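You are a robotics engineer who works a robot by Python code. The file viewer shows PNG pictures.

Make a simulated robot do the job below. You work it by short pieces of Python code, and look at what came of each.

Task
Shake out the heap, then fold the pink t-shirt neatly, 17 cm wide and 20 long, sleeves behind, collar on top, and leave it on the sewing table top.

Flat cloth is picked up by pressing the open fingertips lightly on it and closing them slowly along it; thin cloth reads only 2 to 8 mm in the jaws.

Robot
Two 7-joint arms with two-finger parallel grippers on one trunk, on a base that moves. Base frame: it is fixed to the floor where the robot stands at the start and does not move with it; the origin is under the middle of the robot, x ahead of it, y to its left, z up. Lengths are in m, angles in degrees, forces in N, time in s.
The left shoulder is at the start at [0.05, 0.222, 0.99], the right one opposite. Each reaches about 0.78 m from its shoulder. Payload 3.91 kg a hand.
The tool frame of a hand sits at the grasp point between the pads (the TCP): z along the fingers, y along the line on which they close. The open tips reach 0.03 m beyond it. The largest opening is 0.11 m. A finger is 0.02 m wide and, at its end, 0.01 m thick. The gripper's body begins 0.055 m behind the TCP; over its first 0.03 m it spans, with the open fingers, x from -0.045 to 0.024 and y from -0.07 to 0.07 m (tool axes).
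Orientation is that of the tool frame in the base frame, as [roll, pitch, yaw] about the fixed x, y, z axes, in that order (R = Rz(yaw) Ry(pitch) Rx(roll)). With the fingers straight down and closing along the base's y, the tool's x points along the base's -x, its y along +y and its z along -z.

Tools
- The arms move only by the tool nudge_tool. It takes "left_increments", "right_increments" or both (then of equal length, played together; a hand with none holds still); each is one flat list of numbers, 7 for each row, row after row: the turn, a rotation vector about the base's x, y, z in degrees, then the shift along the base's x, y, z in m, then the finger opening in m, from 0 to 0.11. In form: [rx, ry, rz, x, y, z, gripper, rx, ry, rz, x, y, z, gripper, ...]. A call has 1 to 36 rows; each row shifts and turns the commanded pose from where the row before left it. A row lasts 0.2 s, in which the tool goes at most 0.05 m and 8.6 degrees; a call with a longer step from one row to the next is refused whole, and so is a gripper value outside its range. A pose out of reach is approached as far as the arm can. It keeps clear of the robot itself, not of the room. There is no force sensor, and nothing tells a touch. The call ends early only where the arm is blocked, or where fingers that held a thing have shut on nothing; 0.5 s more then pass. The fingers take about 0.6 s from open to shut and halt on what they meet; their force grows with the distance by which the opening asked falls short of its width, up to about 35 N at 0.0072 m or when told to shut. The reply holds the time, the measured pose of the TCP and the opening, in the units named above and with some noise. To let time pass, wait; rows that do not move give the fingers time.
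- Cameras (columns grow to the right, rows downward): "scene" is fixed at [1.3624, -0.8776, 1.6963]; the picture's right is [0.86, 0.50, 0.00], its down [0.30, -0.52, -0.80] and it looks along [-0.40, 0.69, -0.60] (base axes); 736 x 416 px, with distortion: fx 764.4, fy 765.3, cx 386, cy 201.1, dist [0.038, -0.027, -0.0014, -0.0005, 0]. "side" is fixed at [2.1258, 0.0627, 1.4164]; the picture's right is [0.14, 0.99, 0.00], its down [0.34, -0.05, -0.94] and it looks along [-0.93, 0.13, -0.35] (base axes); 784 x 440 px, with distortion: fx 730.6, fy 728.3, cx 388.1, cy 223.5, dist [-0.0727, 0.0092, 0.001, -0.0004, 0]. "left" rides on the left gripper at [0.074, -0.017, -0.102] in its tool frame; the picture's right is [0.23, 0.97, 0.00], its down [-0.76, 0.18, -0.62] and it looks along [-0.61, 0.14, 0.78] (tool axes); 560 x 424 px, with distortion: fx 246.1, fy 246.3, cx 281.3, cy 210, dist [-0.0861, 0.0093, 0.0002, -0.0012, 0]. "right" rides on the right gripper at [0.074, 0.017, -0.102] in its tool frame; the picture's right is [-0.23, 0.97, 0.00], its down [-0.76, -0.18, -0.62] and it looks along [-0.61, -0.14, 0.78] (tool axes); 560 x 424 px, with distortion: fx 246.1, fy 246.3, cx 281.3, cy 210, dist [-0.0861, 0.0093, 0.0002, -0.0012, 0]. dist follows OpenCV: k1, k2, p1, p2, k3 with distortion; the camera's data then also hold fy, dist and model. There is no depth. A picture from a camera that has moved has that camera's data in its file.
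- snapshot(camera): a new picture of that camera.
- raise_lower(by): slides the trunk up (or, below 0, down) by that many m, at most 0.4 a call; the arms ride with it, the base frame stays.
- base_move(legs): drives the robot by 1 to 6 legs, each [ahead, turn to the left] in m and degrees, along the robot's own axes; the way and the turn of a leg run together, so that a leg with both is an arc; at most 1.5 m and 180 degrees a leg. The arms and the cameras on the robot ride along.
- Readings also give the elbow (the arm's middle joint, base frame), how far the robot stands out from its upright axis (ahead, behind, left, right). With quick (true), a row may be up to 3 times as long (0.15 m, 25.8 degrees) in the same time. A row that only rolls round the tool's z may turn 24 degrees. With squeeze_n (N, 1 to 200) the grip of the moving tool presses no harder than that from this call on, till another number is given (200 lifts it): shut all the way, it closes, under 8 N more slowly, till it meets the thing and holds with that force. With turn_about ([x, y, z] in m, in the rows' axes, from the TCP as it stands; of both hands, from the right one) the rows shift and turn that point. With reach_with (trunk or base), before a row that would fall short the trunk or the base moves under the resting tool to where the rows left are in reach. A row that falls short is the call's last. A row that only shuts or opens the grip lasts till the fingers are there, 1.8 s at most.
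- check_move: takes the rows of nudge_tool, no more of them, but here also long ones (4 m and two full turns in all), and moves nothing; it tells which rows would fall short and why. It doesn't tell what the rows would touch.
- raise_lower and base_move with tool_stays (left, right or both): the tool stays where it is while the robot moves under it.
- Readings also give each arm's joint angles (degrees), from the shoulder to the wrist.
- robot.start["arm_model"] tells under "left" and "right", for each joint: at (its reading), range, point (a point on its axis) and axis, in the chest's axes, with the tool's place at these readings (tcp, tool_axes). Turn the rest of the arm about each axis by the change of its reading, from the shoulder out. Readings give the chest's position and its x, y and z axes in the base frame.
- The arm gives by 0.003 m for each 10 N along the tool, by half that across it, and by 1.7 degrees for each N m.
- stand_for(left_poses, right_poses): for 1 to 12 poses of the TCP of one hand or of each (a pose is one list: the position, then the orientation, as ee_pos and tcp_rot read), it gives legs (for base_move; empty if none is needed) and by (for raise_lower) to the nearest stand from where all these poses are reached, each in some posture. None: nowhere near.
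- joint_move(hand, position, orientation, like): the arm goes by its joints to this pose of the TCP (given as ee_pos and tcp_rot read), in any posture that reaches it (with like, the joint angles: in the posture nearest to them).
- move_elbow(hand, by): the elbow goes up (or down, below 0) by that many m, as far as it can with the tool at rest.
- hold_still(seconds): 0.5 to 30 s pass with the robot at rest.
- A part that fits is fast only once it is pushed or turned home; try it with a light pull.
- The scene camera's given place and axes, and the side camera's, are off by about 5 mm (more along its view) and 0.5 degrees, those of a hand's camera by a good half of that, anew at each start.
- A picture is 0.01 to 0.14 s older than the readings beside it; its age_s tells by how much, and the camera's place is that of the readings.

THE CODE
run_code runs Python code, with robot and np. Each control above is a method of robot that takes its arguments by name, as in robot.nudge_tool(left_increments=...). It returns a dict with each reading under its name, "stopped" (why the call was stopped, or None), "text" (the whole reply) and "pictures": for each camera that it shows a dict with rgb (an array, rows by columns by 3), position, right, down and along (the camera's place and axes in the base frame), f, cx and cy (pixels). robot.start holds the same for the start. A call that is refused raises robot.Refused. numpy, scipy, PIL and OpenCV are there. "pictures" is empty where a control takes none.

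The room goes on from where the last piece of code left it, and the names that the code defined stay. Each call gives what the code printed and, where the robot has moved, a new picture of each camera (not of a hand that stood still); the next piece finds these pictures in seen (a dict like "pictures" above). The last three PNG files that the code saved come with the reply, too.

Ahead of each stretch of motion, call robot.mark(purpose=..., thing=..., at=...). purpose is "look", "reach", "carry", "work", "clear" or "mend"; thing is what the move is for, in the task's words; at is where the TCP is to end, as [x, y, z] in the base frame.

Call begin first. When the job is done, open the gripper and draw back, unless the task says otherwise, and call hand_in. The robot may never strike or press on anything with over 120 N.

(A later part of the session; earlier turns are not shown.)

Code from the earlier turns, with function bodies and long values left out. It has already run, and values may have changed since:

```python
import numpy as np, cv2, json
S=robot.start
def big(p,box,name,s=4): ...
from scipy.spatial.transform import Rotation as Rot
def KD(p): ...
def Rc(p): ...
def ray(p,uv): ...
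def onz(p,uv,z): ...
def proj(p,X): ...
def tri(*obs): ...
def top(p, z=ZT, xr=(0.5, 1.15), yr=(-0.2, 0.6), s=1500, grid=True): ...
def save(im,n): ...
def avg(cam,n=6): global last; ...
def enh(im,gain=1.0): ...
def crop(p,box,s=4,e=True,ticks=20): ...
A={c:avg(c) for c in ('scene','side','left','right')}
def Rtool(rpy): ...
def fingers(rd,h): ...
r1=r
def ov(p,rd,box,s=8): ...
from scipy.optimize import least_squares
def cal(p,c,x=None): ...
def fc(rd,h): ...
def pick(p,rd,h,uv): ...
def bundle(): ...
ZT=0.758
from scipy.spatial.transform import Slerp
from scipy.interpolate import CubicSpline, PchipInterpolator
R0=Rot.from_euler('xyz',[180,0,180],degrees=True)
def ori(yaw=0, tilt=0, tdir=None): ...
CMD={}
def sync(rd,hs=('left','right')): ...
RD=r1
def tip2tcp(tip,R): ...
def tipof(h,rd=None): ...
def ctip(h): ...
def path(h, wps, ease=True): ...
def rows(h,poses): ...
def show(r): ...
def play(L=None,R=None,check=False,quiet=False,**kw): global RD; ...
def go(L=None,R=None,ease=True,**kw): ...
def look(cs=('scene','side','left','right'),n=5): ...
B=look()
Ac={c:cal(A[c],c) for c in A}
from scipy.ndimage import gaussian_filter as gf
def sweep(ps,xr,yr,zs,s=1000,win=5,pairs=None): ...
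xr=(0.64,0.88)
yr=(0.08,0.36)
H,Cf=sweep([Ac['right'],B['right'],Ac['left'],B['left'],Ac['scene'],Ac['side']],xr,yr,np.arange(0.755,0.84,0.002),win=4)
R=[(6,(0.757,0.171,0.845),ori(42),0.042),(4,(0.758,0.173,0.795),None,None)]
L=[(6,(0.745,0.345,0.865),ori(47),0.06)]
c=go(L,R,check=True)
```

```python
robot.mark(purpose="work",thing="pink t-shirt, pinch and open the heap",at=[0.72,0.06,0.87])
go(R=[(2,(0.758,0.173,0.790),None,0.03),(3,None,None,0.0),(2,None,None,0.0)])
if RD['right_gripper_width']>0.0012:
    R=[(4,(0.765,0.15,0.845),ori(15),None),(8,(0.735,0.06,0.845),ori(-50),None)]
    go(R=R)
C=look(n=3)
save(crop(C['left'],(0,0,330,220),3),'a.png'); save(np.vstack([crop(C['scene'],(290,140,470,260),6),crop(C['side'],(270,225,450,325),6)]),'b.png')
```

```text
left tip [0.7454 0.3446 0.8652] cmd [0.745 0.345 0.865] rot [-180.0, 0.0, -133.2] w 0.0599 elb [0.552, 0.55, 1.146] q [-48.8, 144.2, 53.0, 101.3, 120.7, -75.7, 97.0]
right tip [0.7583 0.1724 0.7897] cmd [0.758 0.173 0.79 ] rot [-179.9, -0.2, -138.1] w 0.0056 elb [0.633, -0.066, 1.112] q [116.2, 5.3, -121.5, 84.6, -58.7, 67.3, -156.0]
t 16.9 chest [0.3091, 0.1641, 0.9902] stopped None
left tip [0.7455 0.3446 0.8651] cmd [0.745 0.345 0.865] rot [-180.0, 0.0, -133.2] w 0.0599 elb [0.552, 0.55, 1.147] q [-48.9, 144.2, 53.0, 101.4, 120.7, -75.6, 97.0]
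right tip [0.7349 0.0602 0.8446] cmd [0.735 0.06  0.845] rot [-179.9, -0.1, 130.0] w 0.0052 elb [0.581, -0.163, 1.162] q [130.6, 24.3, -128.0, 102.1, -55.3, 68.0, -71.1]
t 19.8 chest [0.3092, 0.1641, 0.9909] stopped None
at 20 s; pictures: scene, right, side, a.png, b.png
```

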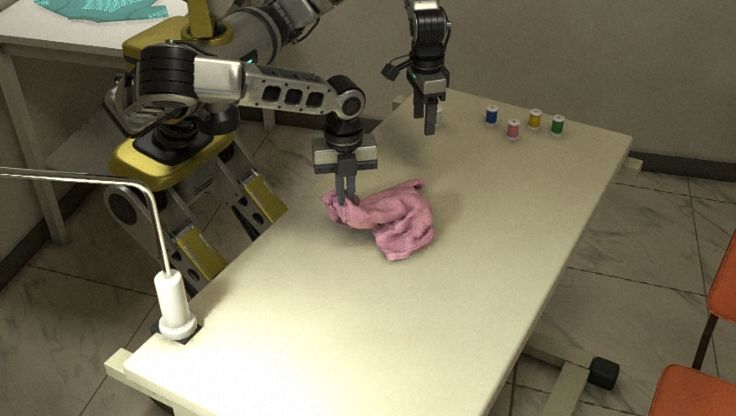

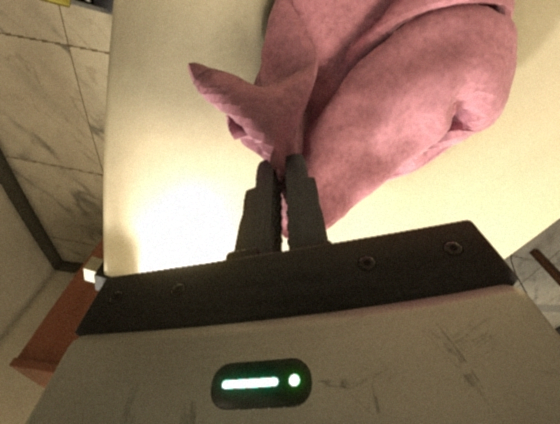

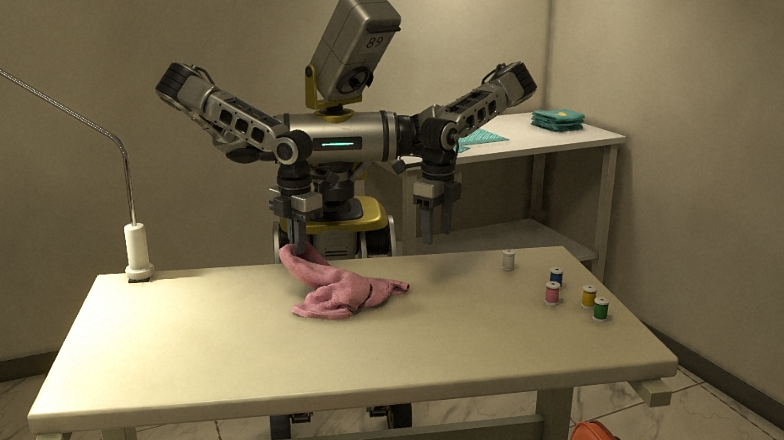

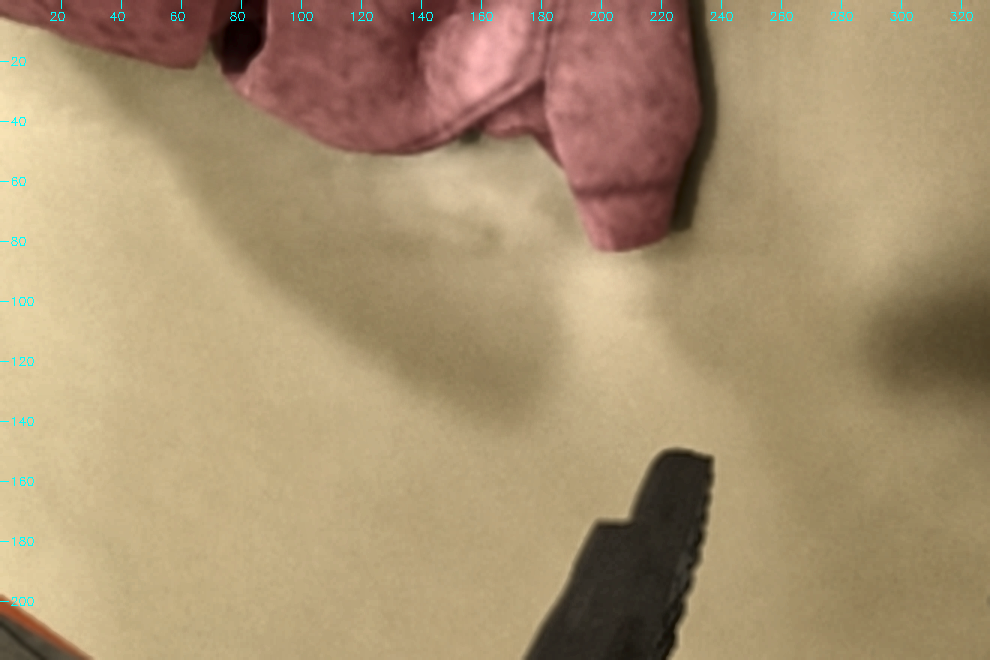

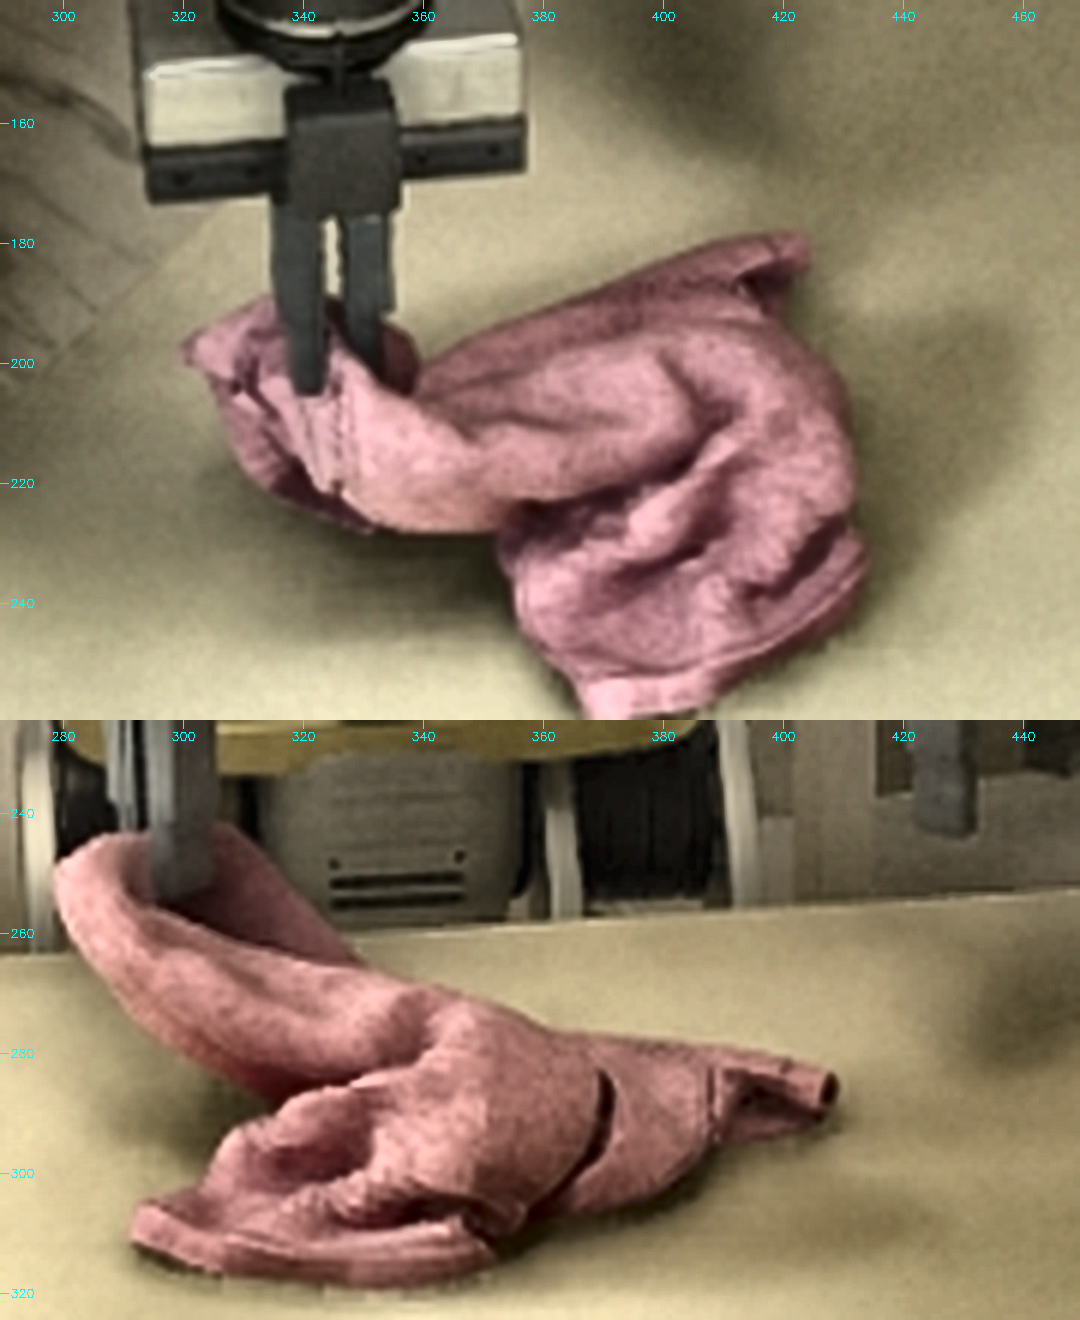

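```python
print(tri((C['scene'],(423,180)),(C['side'],(408,287)),(C['left'],(210,82))))
print(tri((C['scene'],(417.5,180.5)),(C['side'],(400.5,282.5)),(C['left'],(208,63))))
print(tri((C['scene'],(321,198)),(C['right'],(190,65))))
save(crop(C['right'],(160,0,540,250),3),'a.png')
save(np.hstack([enh(top(C[c],0.775,(0.62,0.92),(0.0,0.34),1700)) for c in ('scene','left')]),'b.png')
save(enh(top(C['right'],0.78,(0.62,0.92),(0.0,0.34),2500)),'c.png')
```

```text
(array([0.7819, 0.2818, 0.7747]), [array([-0.2,  0.7]), array([ 0.4, -0.6]), array([-0.3,  0.2])])
(array([0.7738, 0.2688, 0.7801]), [array([-1.,  0.]), array([1.1, 0.2]), array([-2.4, -0.2])])
(array([0.6618, 0.0856, 0.8096]), [array([-0.1, -0. ]), array([0.3, 0. ])])
at 20 s; pictures: a.png, b.png, c.png
```

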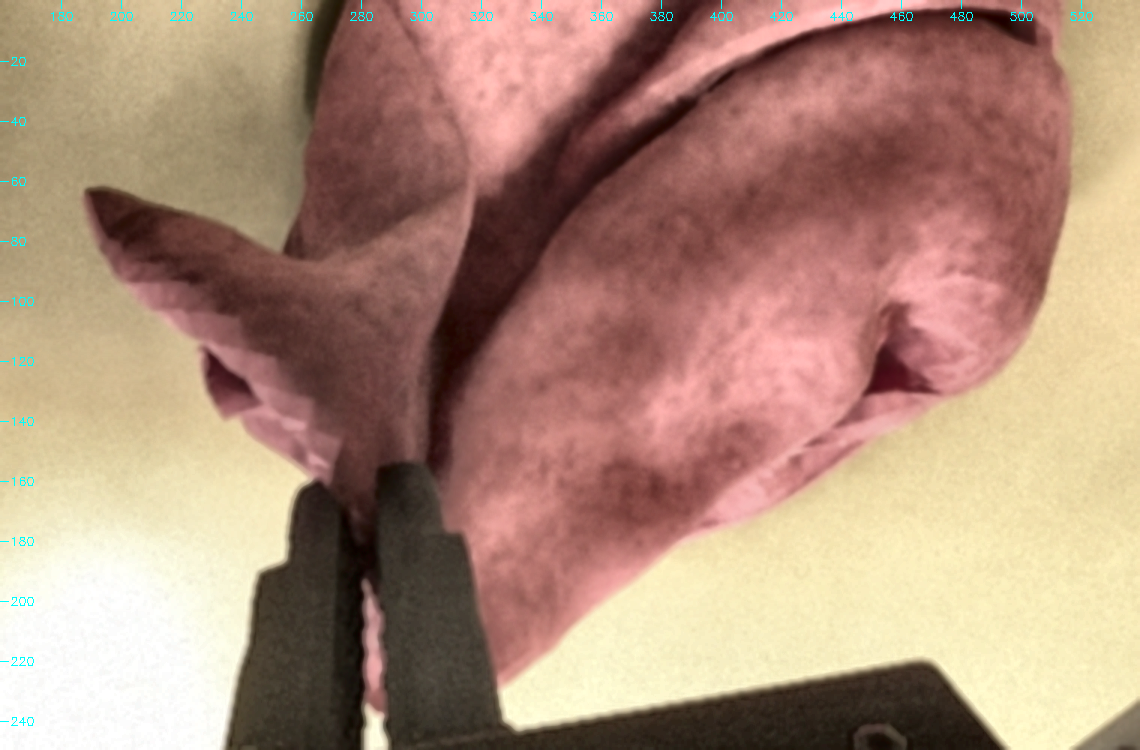

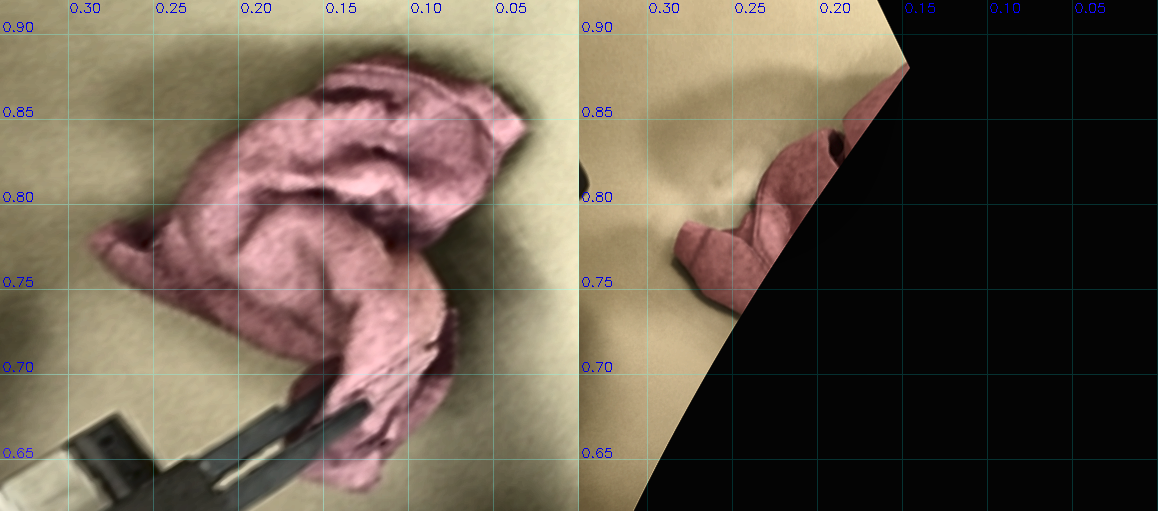

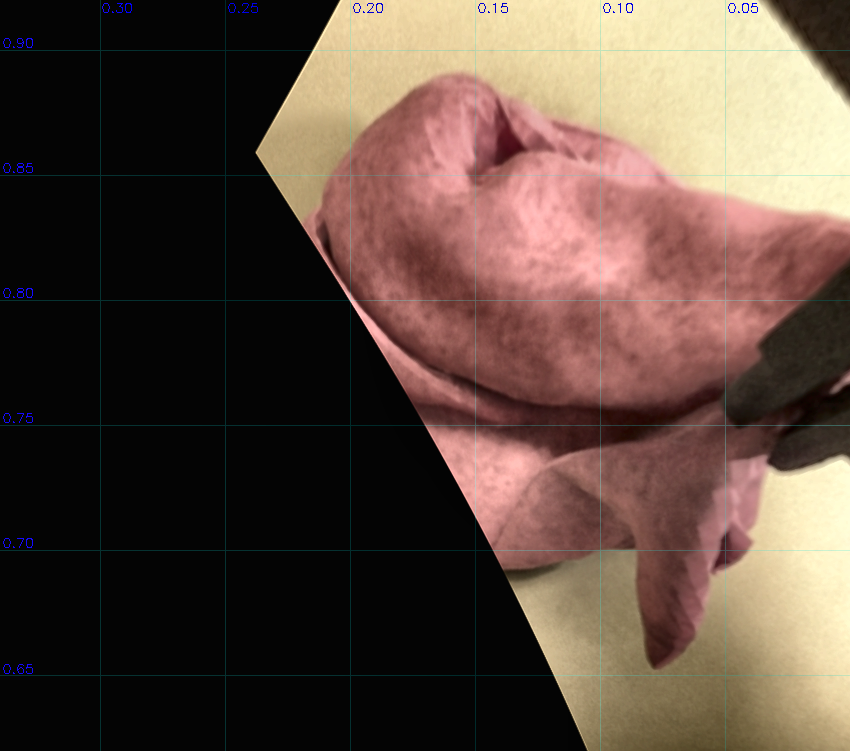

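```python
L=[(7,(0.732,0.225,0.815),ori(64,18,244),0.05)]
c=go(L,check=True)
if 'every row is in reach' in c['text']:
    robot.mark(purpose="reach",thing="pink t-shirt, left shoulder",at=[0.735,0.215,0.79])
    go(L)
    D=look(n=3)
    save(crop(D['left'],(100,0,460,260),3),'a.png'); save(enh(top(D['left'],0.77,(0.66,0.86),(0.08,0.32),4000)),'b.png')
```

```text
left_increments 7 max step 0.023 3.5
left hand would fall short: row 5, 6, 7 (row 5: joint 1, 2 at its end (1 is at the shoulder); short by 0.009 m and 1.0 degrees; another posture of the arm reaches the last pose; with reach_with the robot looks for a place from which the rows are in reach)
at 20 s; pictures: scene, side
```

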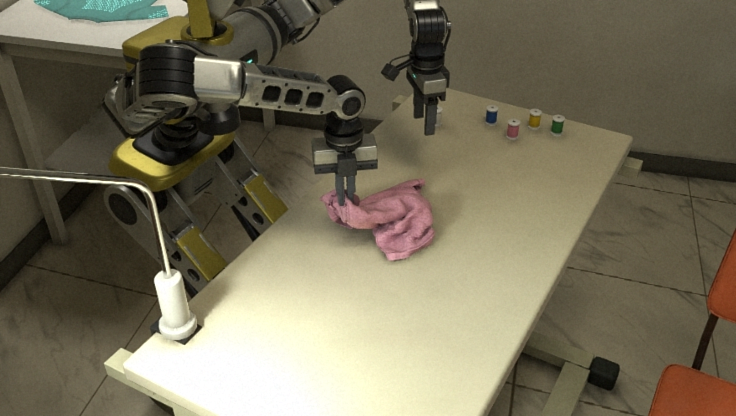

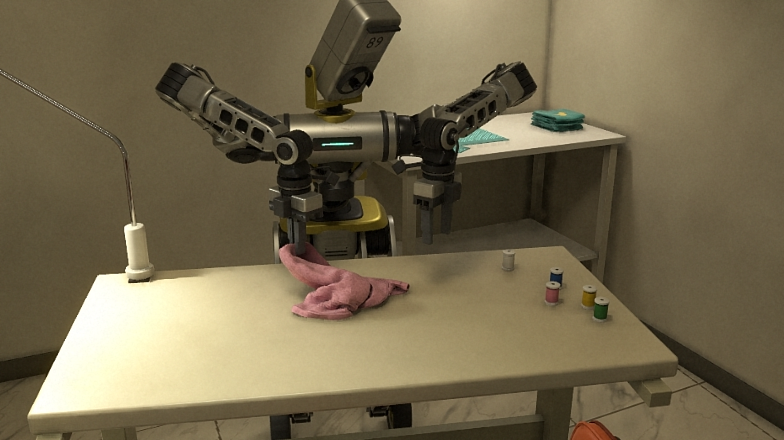

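```python
AM=S['arm_model']
def fk(h,q,rd=None,full=False):
    rd=rd or RD; m=AM[h]; T=np.eye(4); pts=[]
    for i in range(7):
        ax=np.array(m['axis'][i]);ax/=np.linalg.norm(ax);pt=np.array(m['point'][i])
        pts.append((T@np.r_[pt,1])[:3])
        Ri=Rot.from_rotvec(ax*np.radians(q[i]-m['at'][i])).as_matrix(); Ti=np.eye(4);Ti[:3,:3]=Ri;Ti[:3,3]=pt-Ri@pt; T=T@Ti
    Cc=np.array(rd['chest axes']).T; c0=np.array(rd['chest position'])
    p=c0+Cc@(T@np.r_[m['tcp'],1])[:3]; R=Cc@T[:3,:3]@np.array(m['tool_axes']).T
    return (p,R,[c0+Cc@x for x in pts]) if full else (p,R)
def ik(h,tip,R,q0,rd=None,elb=None):
    rg=np.array(AM[h]['range']); p=tip2tcp(tip,R)
    def f(q):
        P,Q,pts=fk(h,q,rd,True); e=np.r_[(P-p)*100,(Rot.from_matrix(Q)*R.inv()).as_rotvec()*20,(q-q0)*0.0005]
        return e if elb is None else np.r_[e,(pts[3][2]-elb)*3]
    o=least_squares(f,np.clip(q0,rg[:,0]+1,rg[:,1]-1),bounds=(rg[:,0],rg[:,1])); return o.x.round(1),np.linalg.norm(o.fun[:6]).round(3)
q0=np.array(RD['left_joint angles']); print(fk('left',q0)[0],RD['left_ee_pos'])
tg=((0.73,0.28,0.90),ori(64,18,244))
for g in ([131,36,-127,101,120,-76,97],[131,36,127,101,120,-76,97],[131,36,-127,101,-60,76,-83]):
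    q,e=ik('left',*tg,np.array(g,float)); print(q,e,fk('left',q,full=True)[2][3].round(3))
    if e<0.05:
        for t in np.linspace(0,1,9):
            P,Q,pts=fk('left',q0+(q-q0)*t,full=True); print('   ',(P+Q[:,2]*.03).round(3),Q[:,2].round(2),pts[3].round(2))
```

```text
[0.74544822 0.34445346 0.89487984] [0.7455, 0.3446, 0.8951]
[ 128.9   35.1 -121.4   95.9  137.6  -74.9  109.5] 0.0 [0.559 0.546 1.142]
    [0.745 0.344 0.865] [-0. -0. -1.] [0.55 0.55 1.15]
    [0.747 0.482 0.916] [ 0.12 -0.02 -0.99] [0.46 0.61 1.16]
    [0.715 0.566 0.921] [ 0.21 -0.18 -0.96] [0.38 0.65 1.13]
    [0.7   0.577 0.889] [ 0.27 -0.42 -0.87] [0.35 0.68 1.06]
    [0.714 0.521 0.861] [ 0.24 -0.64 -0.73] [0.38 0.68 0.99]
    [0.735 0.427 0.86 ] [ 0.09 -0.78 -0.62] [0.44 0.67 0.96]
    [0.737 0.333 0.876] [-0.1  -0.76 -0.64] [0.51 0.64 0.98]
    [0.726 0.276 0.887] [-0.2  -0.58 -0.79] [0.56 0.6  1.05]
    [0.73 0.28 0.9 ] [-0.14 -0.28 -0.95] [0.56 0.55 1.14]
[144.2 -23.  147.  109.9  68.2  82.4 172. ] 11.669 [0.534 0.282 1.207]
[ 128.9   35.2 -121.4   95.9  -42.4   74.9  -70.5] 0.0 [0.559 0.546 1.142]
    [0.745 0.344 0.865] [-0. -0. -1.] [0.55 0.55 1.15]
    [0.842 0.51  0.952] [ 0.55  0.1  -0.83] [0.46 0.61 1.16]
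    [0.856 0.648 1.023] [ 0.85  0.19 -0.5 ] [0.38 0.65 1.13]
    [0.855 0.697 1.042] [ 0.98  0.13 -0.18] [0.35 0.68 1.06]
    [0.878 0.632 1.042] [ 0.99 -0.14  0.1 ] [0.38 0.68 0.99]
    [0.885 0.472 1.053] [ 0.78 -0.57  0.26] [0.44 0.67 0.96]
    [0.827 0.293 1.04 ] [ 0.32 -0.94  0.1 ] [0.51 0.64 0.98]
    [0.746 0.208 0.965] [-0.11 -0.89 -0.44] [0.56 0.6  1.05]
    [0.73 0.28 0.9 ] [-0.14 -0.28 -0.95] [0.56 0.55 1.14]
at 20 s; pictures: none, as the robot has not moved
```

```python
tp,Rg=np.array((0.732,0.26,0.875)),ori(64,18,244)
q,e=ik('left',tp,Rg,np.array([129,35,-121,96,137,-75,110.]));print(q,e)
robot.mark(purpose="reach",thing="pink t-shirt, left shoulder",at=[0.735,0.215,0.79])
try:
    r=robot.joint_move(hand='left',position=tip2tcp(tp,Rg).tolist(),orientation=Rg.as_euler('xyz',degrees=True).tolist(),like=q.tolist())
    RD=r; sync(r,['left']); show(r)
except robot.Refused as ex: print('refused',ex)
```

```text
[ 125.8   32.3 -121.4   96.3  136.2  -70.7  111.2] 0.0
left tip [0.7323 0.26   0.875 ] cmd [0.7323 0.26   0.875 ] rot [-179.8, -18.2, -116.2] w 0.0599 elb [0.576, 0.54, 1.123] q [123.0, 33.8, -117.4, 96.3, 133.2, -72.5, 113.0]
right tip [0.7353 0.0598 0.8445] cmd [0.735 0.06  0.845] rot [-179.9, -0.1, 130.1] w 0.0052 elb [0.581, -0.163, 1.163] q [130.7, 24.2, -128.2, 102.1, -55.2, 67.9, -71.4]
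t 26.2 chest [0.3092, 0.1641, 0.9909] stopped None
at 26 s; pictures: scene, left, side
```

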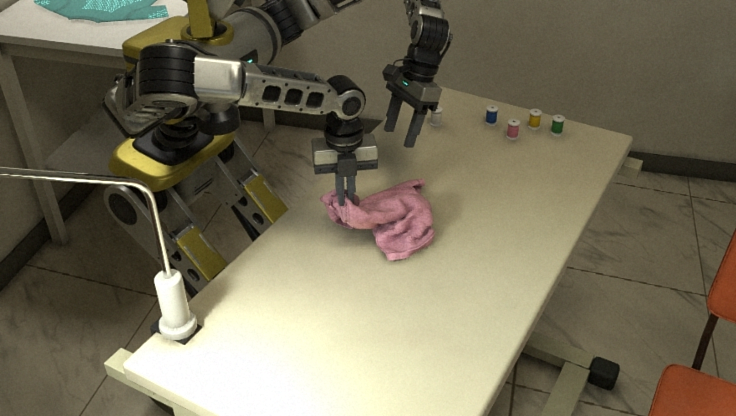

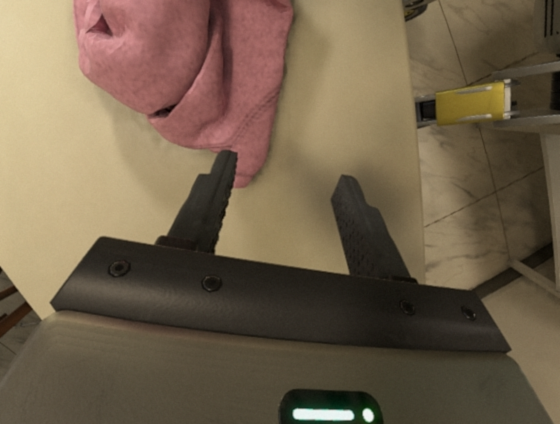

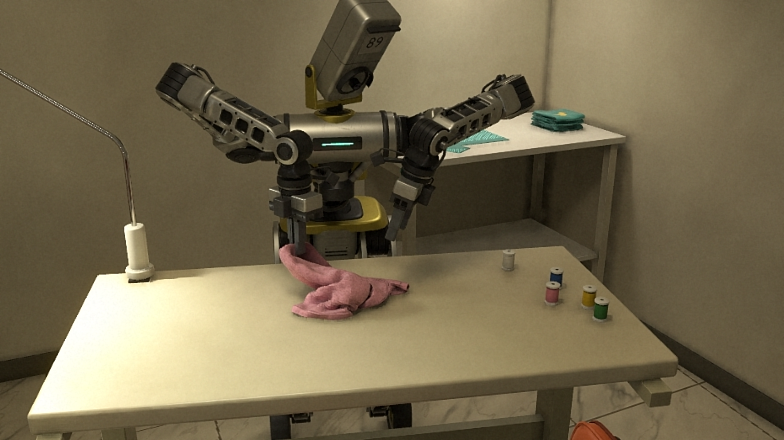

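```python
D=look(n=3)
save(crop(D['left'],(60,0,360,220),4),'a.png'); save(enh(top(D['left'],0.768,(0.66,0.88),(0.08,0.32),4000)),'b.png')
```

```text
at 26 s; pictures: a.png, b.png
```

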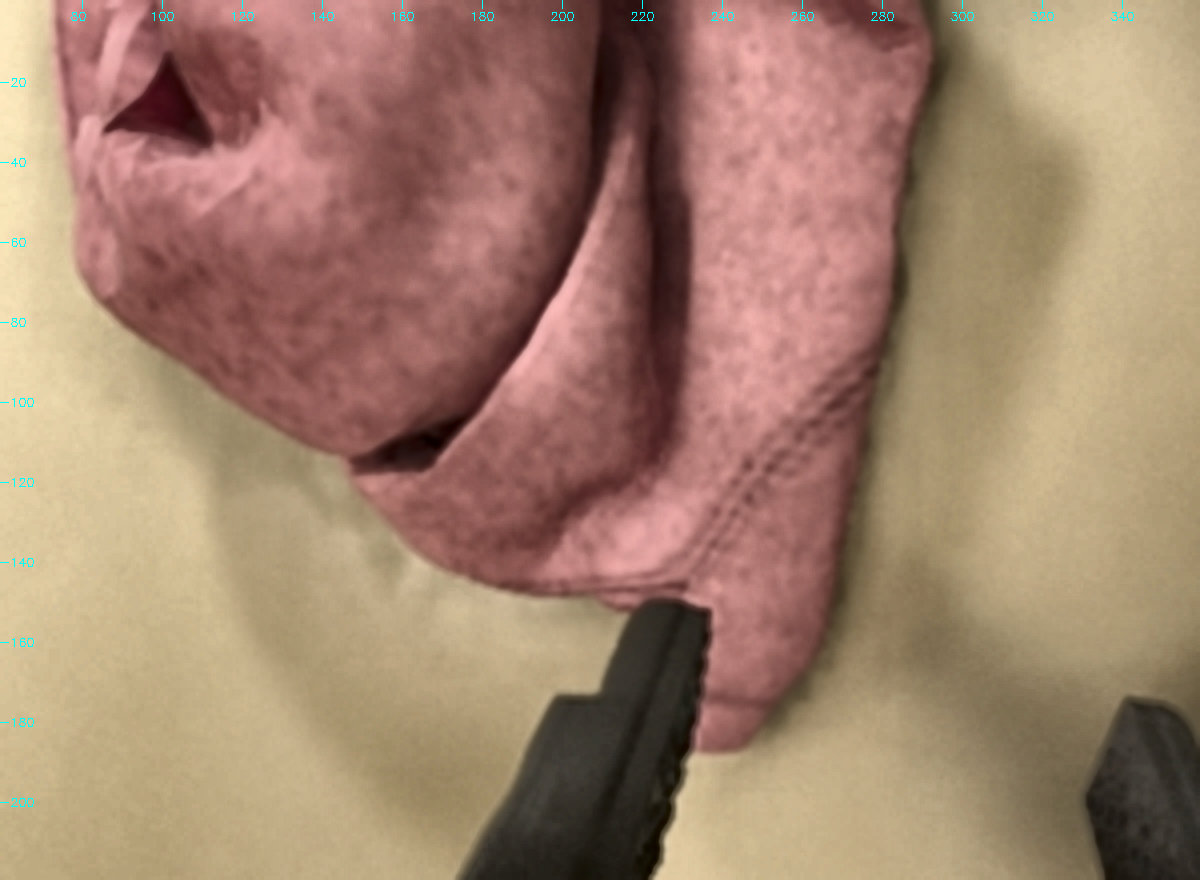

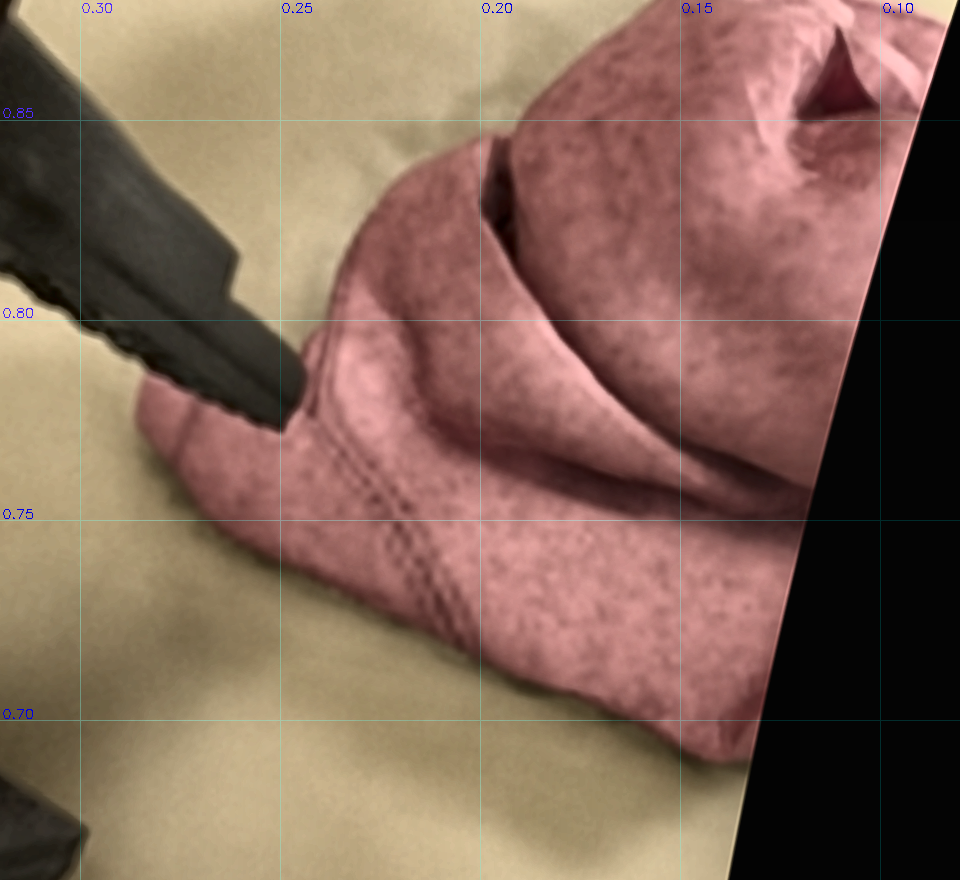

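```python
Rg=ori(65,14,245)
L=[(5,(0.722,0.200,0.785),Rg,0.052),(3,(0.722,0.197,0.7625),None,None)]
c=go(L,check=True)
if 'every row is in reach' in c['text']:
    go(L)
    robot.mark(purpose="work",thing="pink t-shirt, pinch left shoulder",at=[0.725,0.204,0.79])
    go([(6,None,None,0.0),(2,None,None,0.0)])
```

```text
left_increments 8 max step 0.027 0.9
every row is in reach
left tip [0.7225 0.1964 0.7659] cmd [0.722  0.197  0.7625] rot [-179.7, -14.1, -114.8] w 0.0507 elb [0.621, 0.479, 1.096] q [113.9, 20.6, -122.8, 98.5, 123.2, -55.8, 125.0]
right tip [0.735  0.0598 0.8447] cmd [0.735 0.06  0.845] rot [-179.9, 0.0, 130.1] w 0.0052 elb [0.581, -0.163, 1.162] q [130.7, 24.2, -128.2, 102.1, -55.2, 67.9, -71.4]
t 28.3 chest [0.3087, 0.1641, 0.9906] stopped None
left tip [0.7227 0.1962 0.7661] cmd [0.722  0.197  0.7625] rot [-179.6, -13.9, -115.1] w 0.0037 elb [0.621, 0.478, 1.096] q [113.9, 20.6, -122.7, 98.5, 123.1, -55.9, 124.9]
right tip [0.735  0.0598 0.8447] cmd [0.735 0.06  0.845] rot [-179.9, -0.1, 130.1] w 0.0052 elb [0.581, -0.163, 1.162] q [130.7, 24.2, -128.2, 102.1, -55.2, 68.0, -71.4]
t 35.4 chest [0.3089, 0.164, 0.9905] stopped None
at 35 s; pictures: scene, left, side
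```

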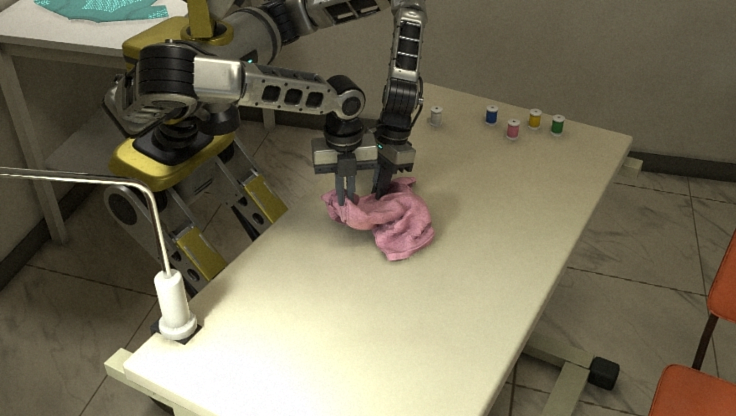

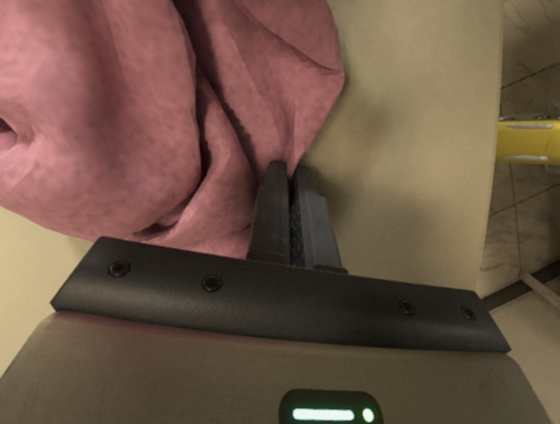

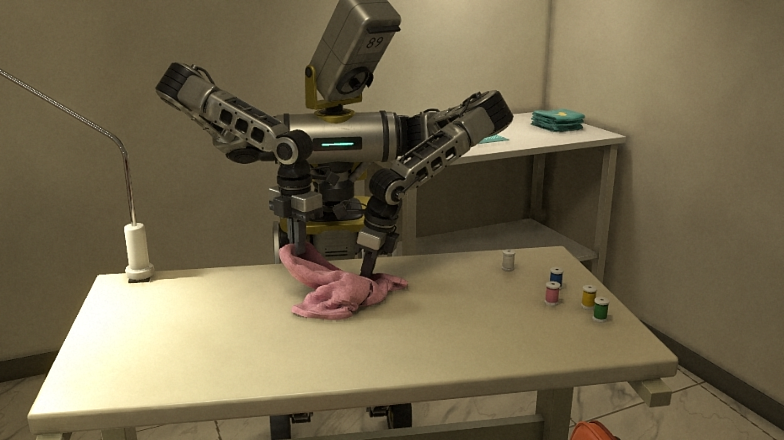

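```python
ZT=0.761
L=[(5,(0.735,0.245,0.87),ori(75,16,255),None),(9,(0.76,0.275,1.08),ori(90,18,270),None)]
R=[(5,(0.74,0.065,0.90),ori(-65,8,115),None),(9,(0.76,0.075,1.08),ori(-90,18,90),None)]
c=go(L,R,check=True)
if 'every row is in reach' in c['text']:
    robot.mark(purpose="work",thing="pink t-shirt, lift to shake out",at=[0.76,0.285,1.23])
    r=go(L,R)
    if not r['stopped']:
        r=robot.raise_lower(by=0.12); RD=r; sync(r); show(r)
    E=look(('scene','side'),3)
    save(np.hstack([crop(E['scene'],(290,0,470,240),4),crop(E['side'],(270,70,430,310),4)]),'a.png')
```

```text
left_increments 14 max step 0.028 2.0
right_increments 14 max step 0.024 3.4
every row is in reach
left tip [0.7586 0.2726 1.0807] cmd [0.76  0.275 1.08 ] rot [179.9, -18.1, -90.1] w 0.0037 elb [0.539, 0.503, 1.197] q [140.0, 26.1, -114.1, 69.8, 145.1, -94.5, 132.0]
right tip [0.7592 0.0772 1.0809] cmd [0.76  0.075 1.08 ] rot [-179.8, -18.7, 89.8] w 0.0052 elb [0.538, -0.16, 1.209] q [143.2, 23.7, -119.6, 70.3, -30.0, 91.2, -48.3]
t 38.7 chest [0.3092, 0.1641, 0.9908] stopped None
left tip [0.7586 0.2728 1.2002] cmd [0.7586 0.2728 1.2002] rot [179.9, -18.1, -90.0] w 0.0037 elb [0.539, 0.503, 1.316] q [140.1, 26.1, -114.1, 69.8, 145.1, -94.5, 132.0]
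right tip [0.7593 0.0775 1.2002] cmd [0.7593 0.0775 1.2002] rot [-179.8, -18.7, 89.9] w 0.0052 elb [0.536, -0.158, 1.33] q [143.9, 23.2, -120.9, 70.2, -28.9, 90.9, -49.0]
t 40.7 chest [0.3093, 0.1641, 1.1099] stopped None
at 41 s; pictures: scene, right, left, side, a.png
```

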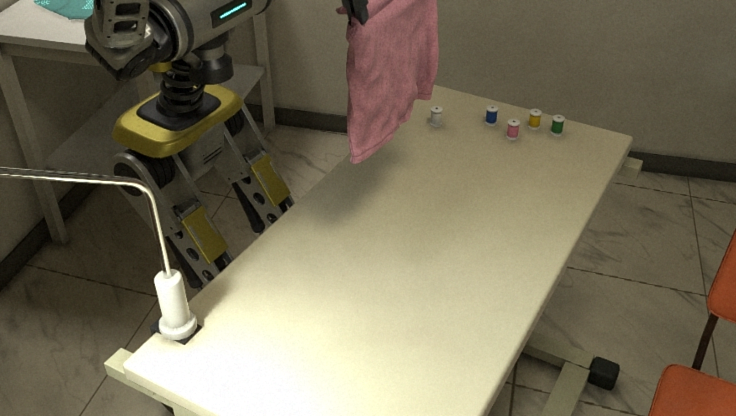

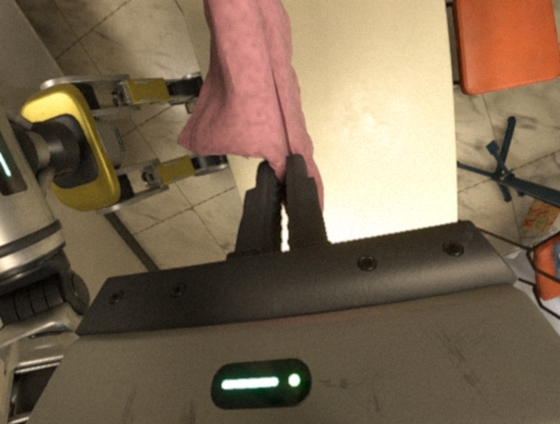

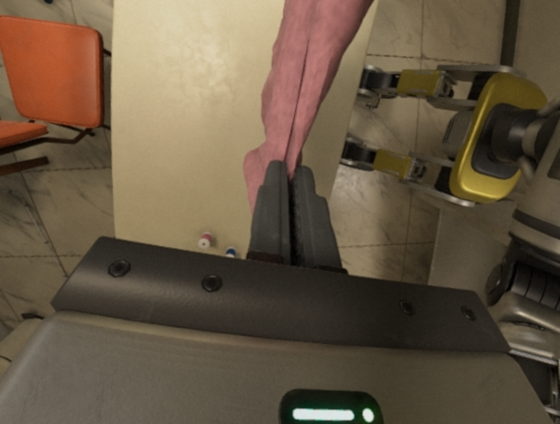

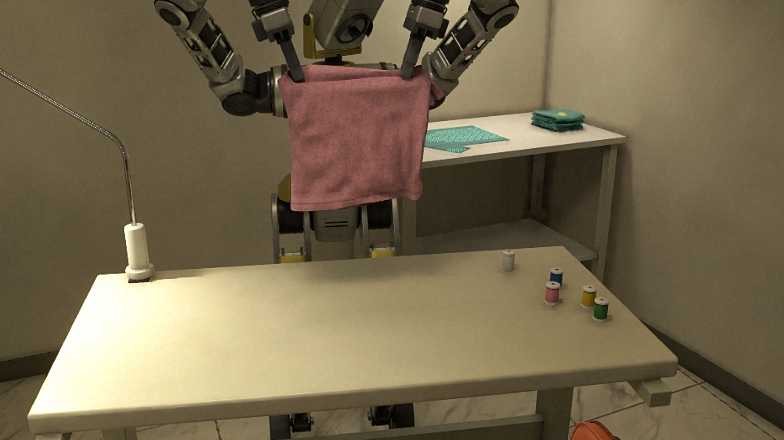

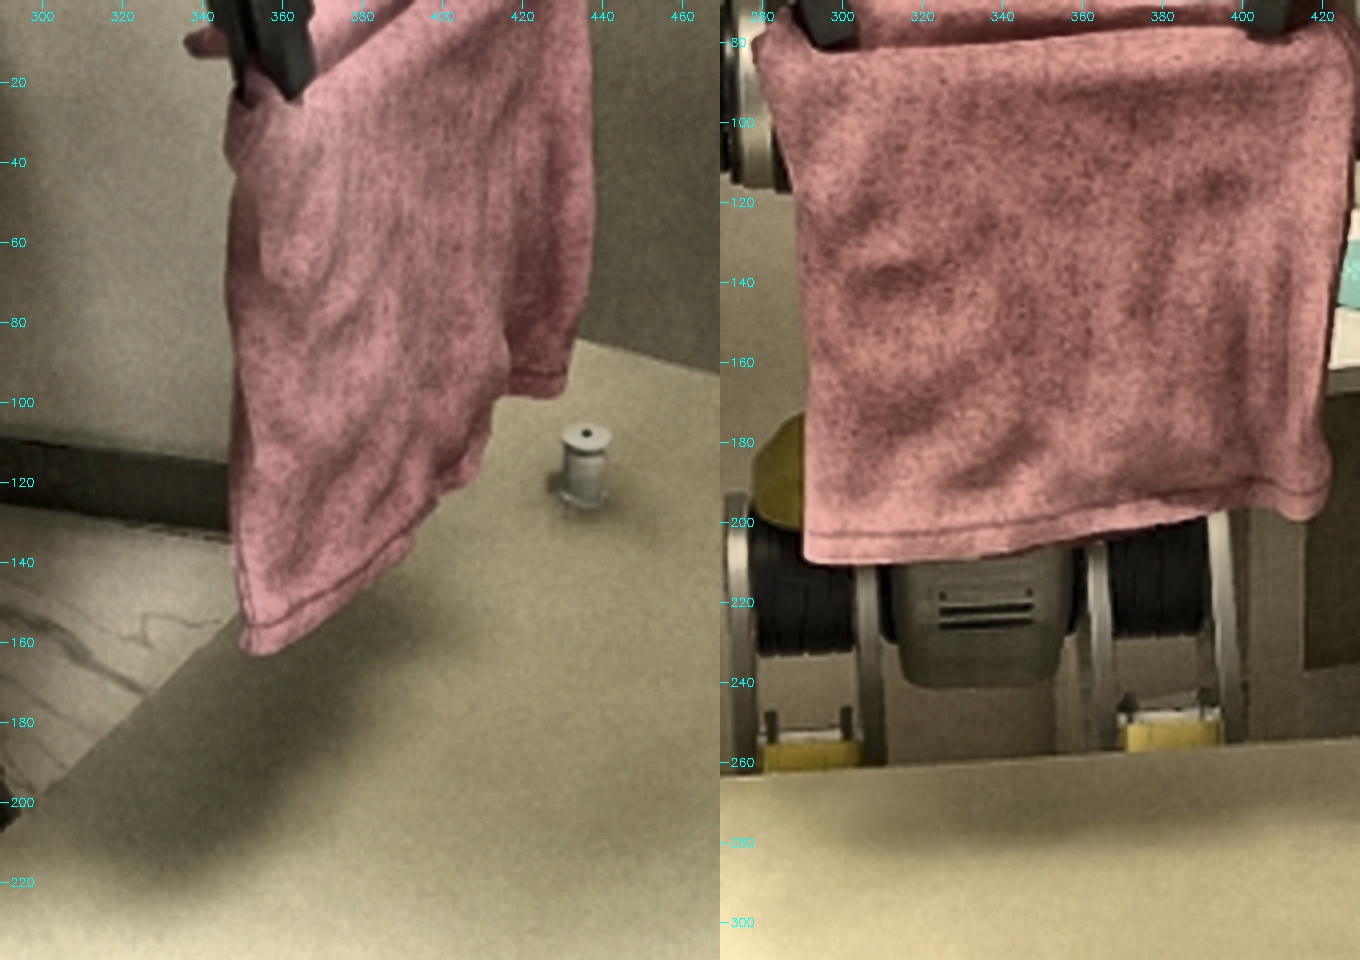

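```python
E=look(n=6)
save(crop(E['side'],(255,45,465,220),6),'a.png')
save(np.hstack([crop(E['right'],(160,0,350,240),4),crop(E['left'],(220,0,390,240),4)]),'b.png')
save(crop(E['scene'],(320,0,450,170),6),'c.png')
print(tri((E['scene'],(352,162)),(E['side'],(291,209))),tri((E['scene'],(430,98)),(E['side'],(418,198))))
print(tri((E['scene'],(336,10)),(E['right'],(178,148))))
```

```text
(array([0.7573, 0.0517, 0.9454]), [array([0. , 0.3]), array([ 0.1, -0.3])]) (array([0.781 , 0.2985, 0.9629]), [array([ 0. , -0.8]), array([-0.3,  0.7])])
(array([0.697 , 0.1064, 1.1916]), [array([-0.3, -0.2]), array([ 0.7, -0.5])])
at 41 s; pictures: a.png, b.png, c.png
```

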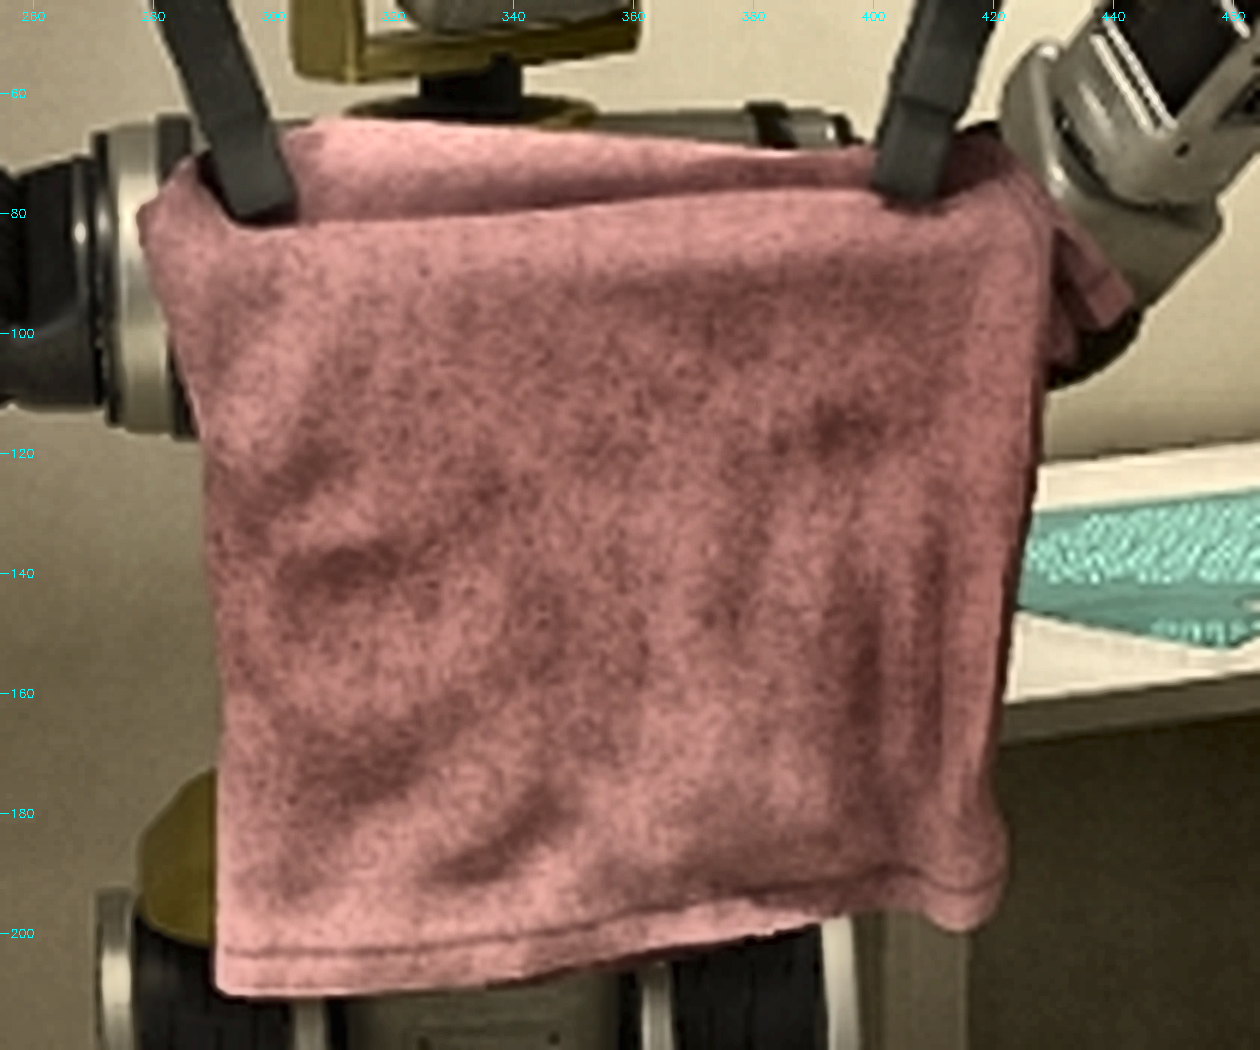

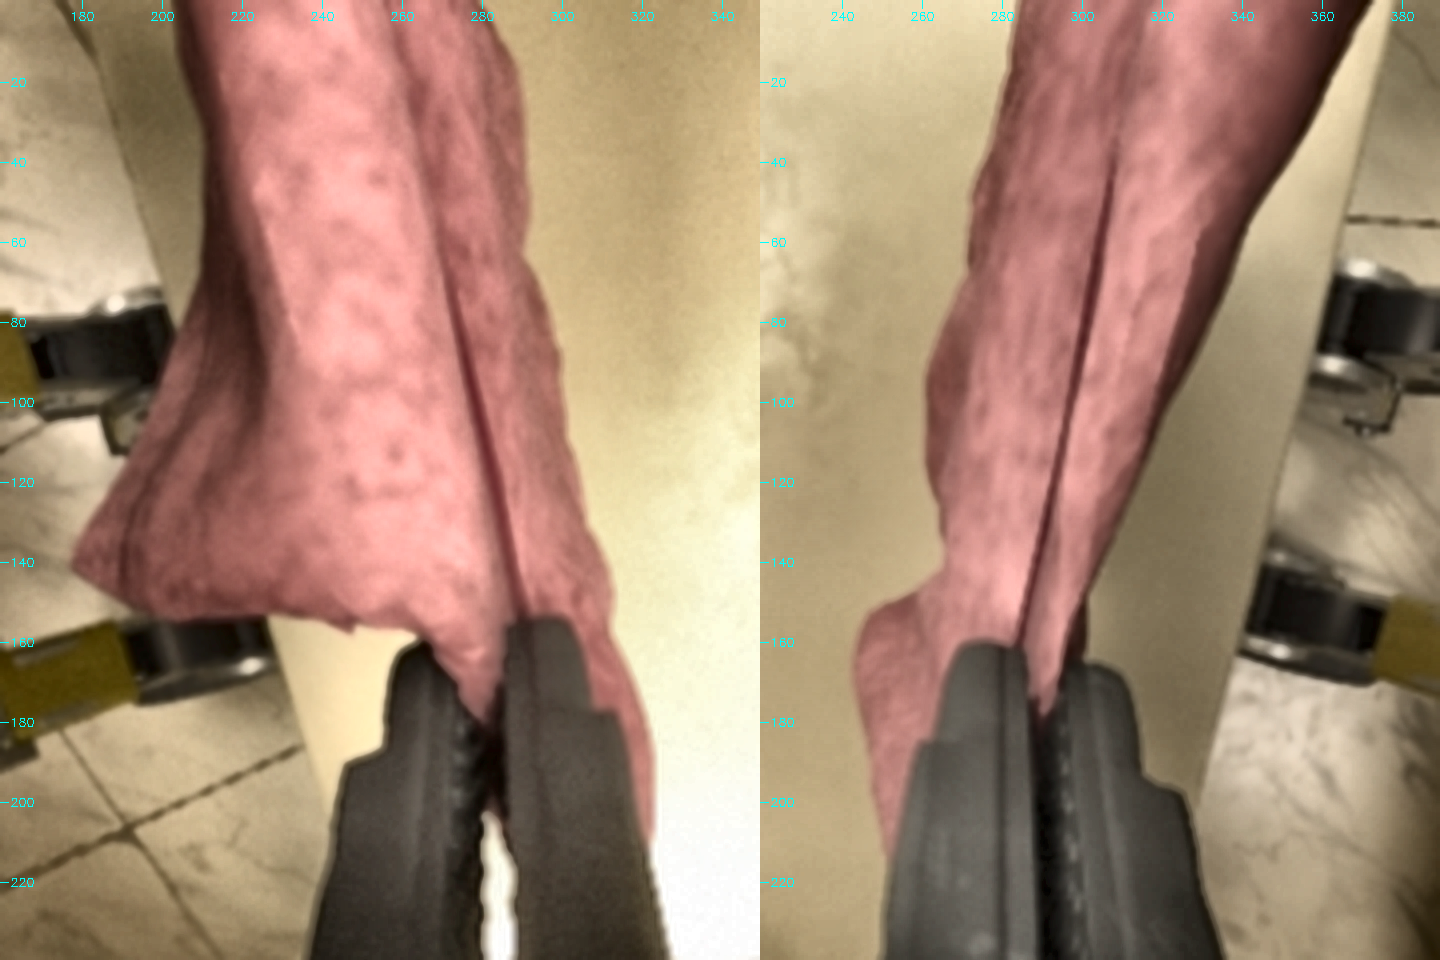

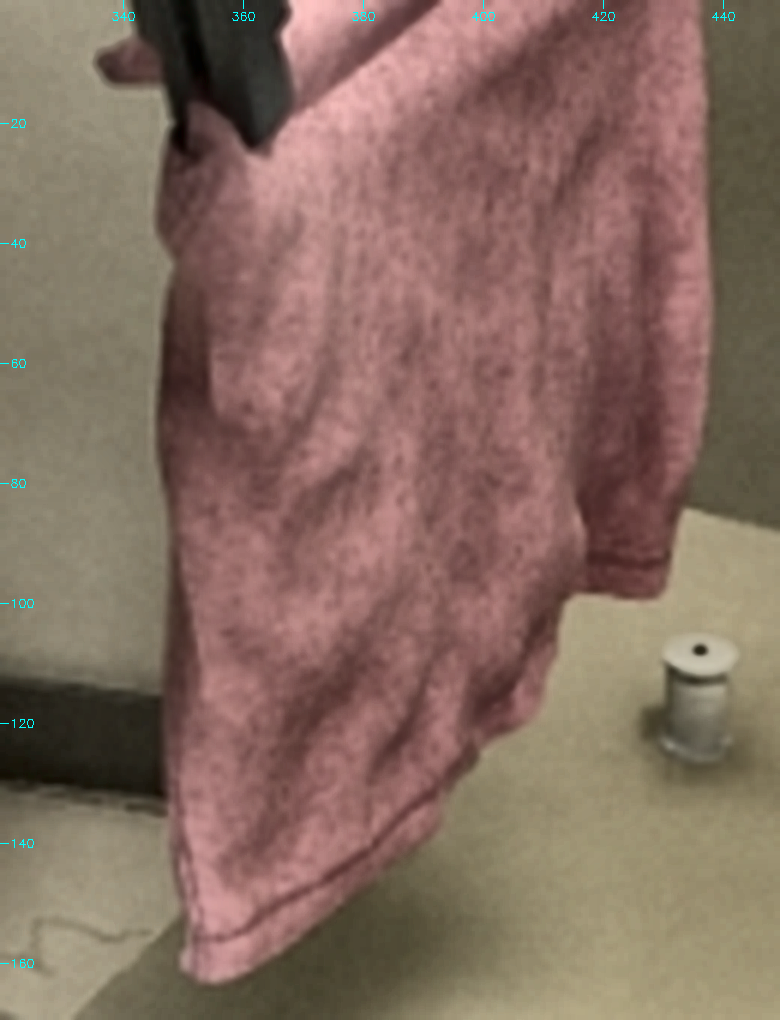

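```python
def shake(h,dy):
    p=ctip(h);Q=CMD[h][1];o=[]
    for d in [(0.05,-0.10),(-0.02,0.0),(0.06,-0.11),(-0.02,0.0),(0.06,-0.11),(0.0,-0.02),(0.01,-0.04),(0.01,-0.04)]:
        o.append((p+[d[0],dy,d[1]],Q,0.0))
    return o
L=shake('left',-0.002);R=shake('right',0.002)
c=play(L,R,check=True)
robot.mark(purpose="work",thing="shake out the pink t-shirt",at=[0.77,0.28,1.19])
r=play(L,R,quick=True)
E=look(n=4)
save(crop(E['side'],(255,55,465,240),5),'a.png')
save(np.hstack([crop(E['right'],(160,0,350,240),4),crop(E['left'],(220,0,390,240),4)]),'b.png')
save(crop(E['scene'],(320,0,470,200),5),'c.png')
```

```text
left_increments 8 max step 0.136 0.0
right_increments 8 max step 0.136 0.0
every row is in reach
left tip [0.769  0.2712 1.1612] cmd [0.7686 0.2708 1.1602] rot [179.7, -18.3, -90.1] w 0.0037 elb [0.552, 0.515, 1.296] q [134.9, 28.6, -111.5, 74.6, 140.3, -90.3, 133.4]
right tip [0.7697 0.0787 1.1607] cmd [0.7693 0.0795 1.1602] rot [-179.8, -18.6, 89.8] w 0.0052 elb [0.545, -0.165, 1.32] q [141.1, 24.8, -122.0, 75.4, -31.2, 85.0, -49.0]
t 43.3 chest [0.3095, 0.1641, 1.1107] stopped None
at 44 s; pictures: scene, right, left, side, a.png, b.png, c.png
```

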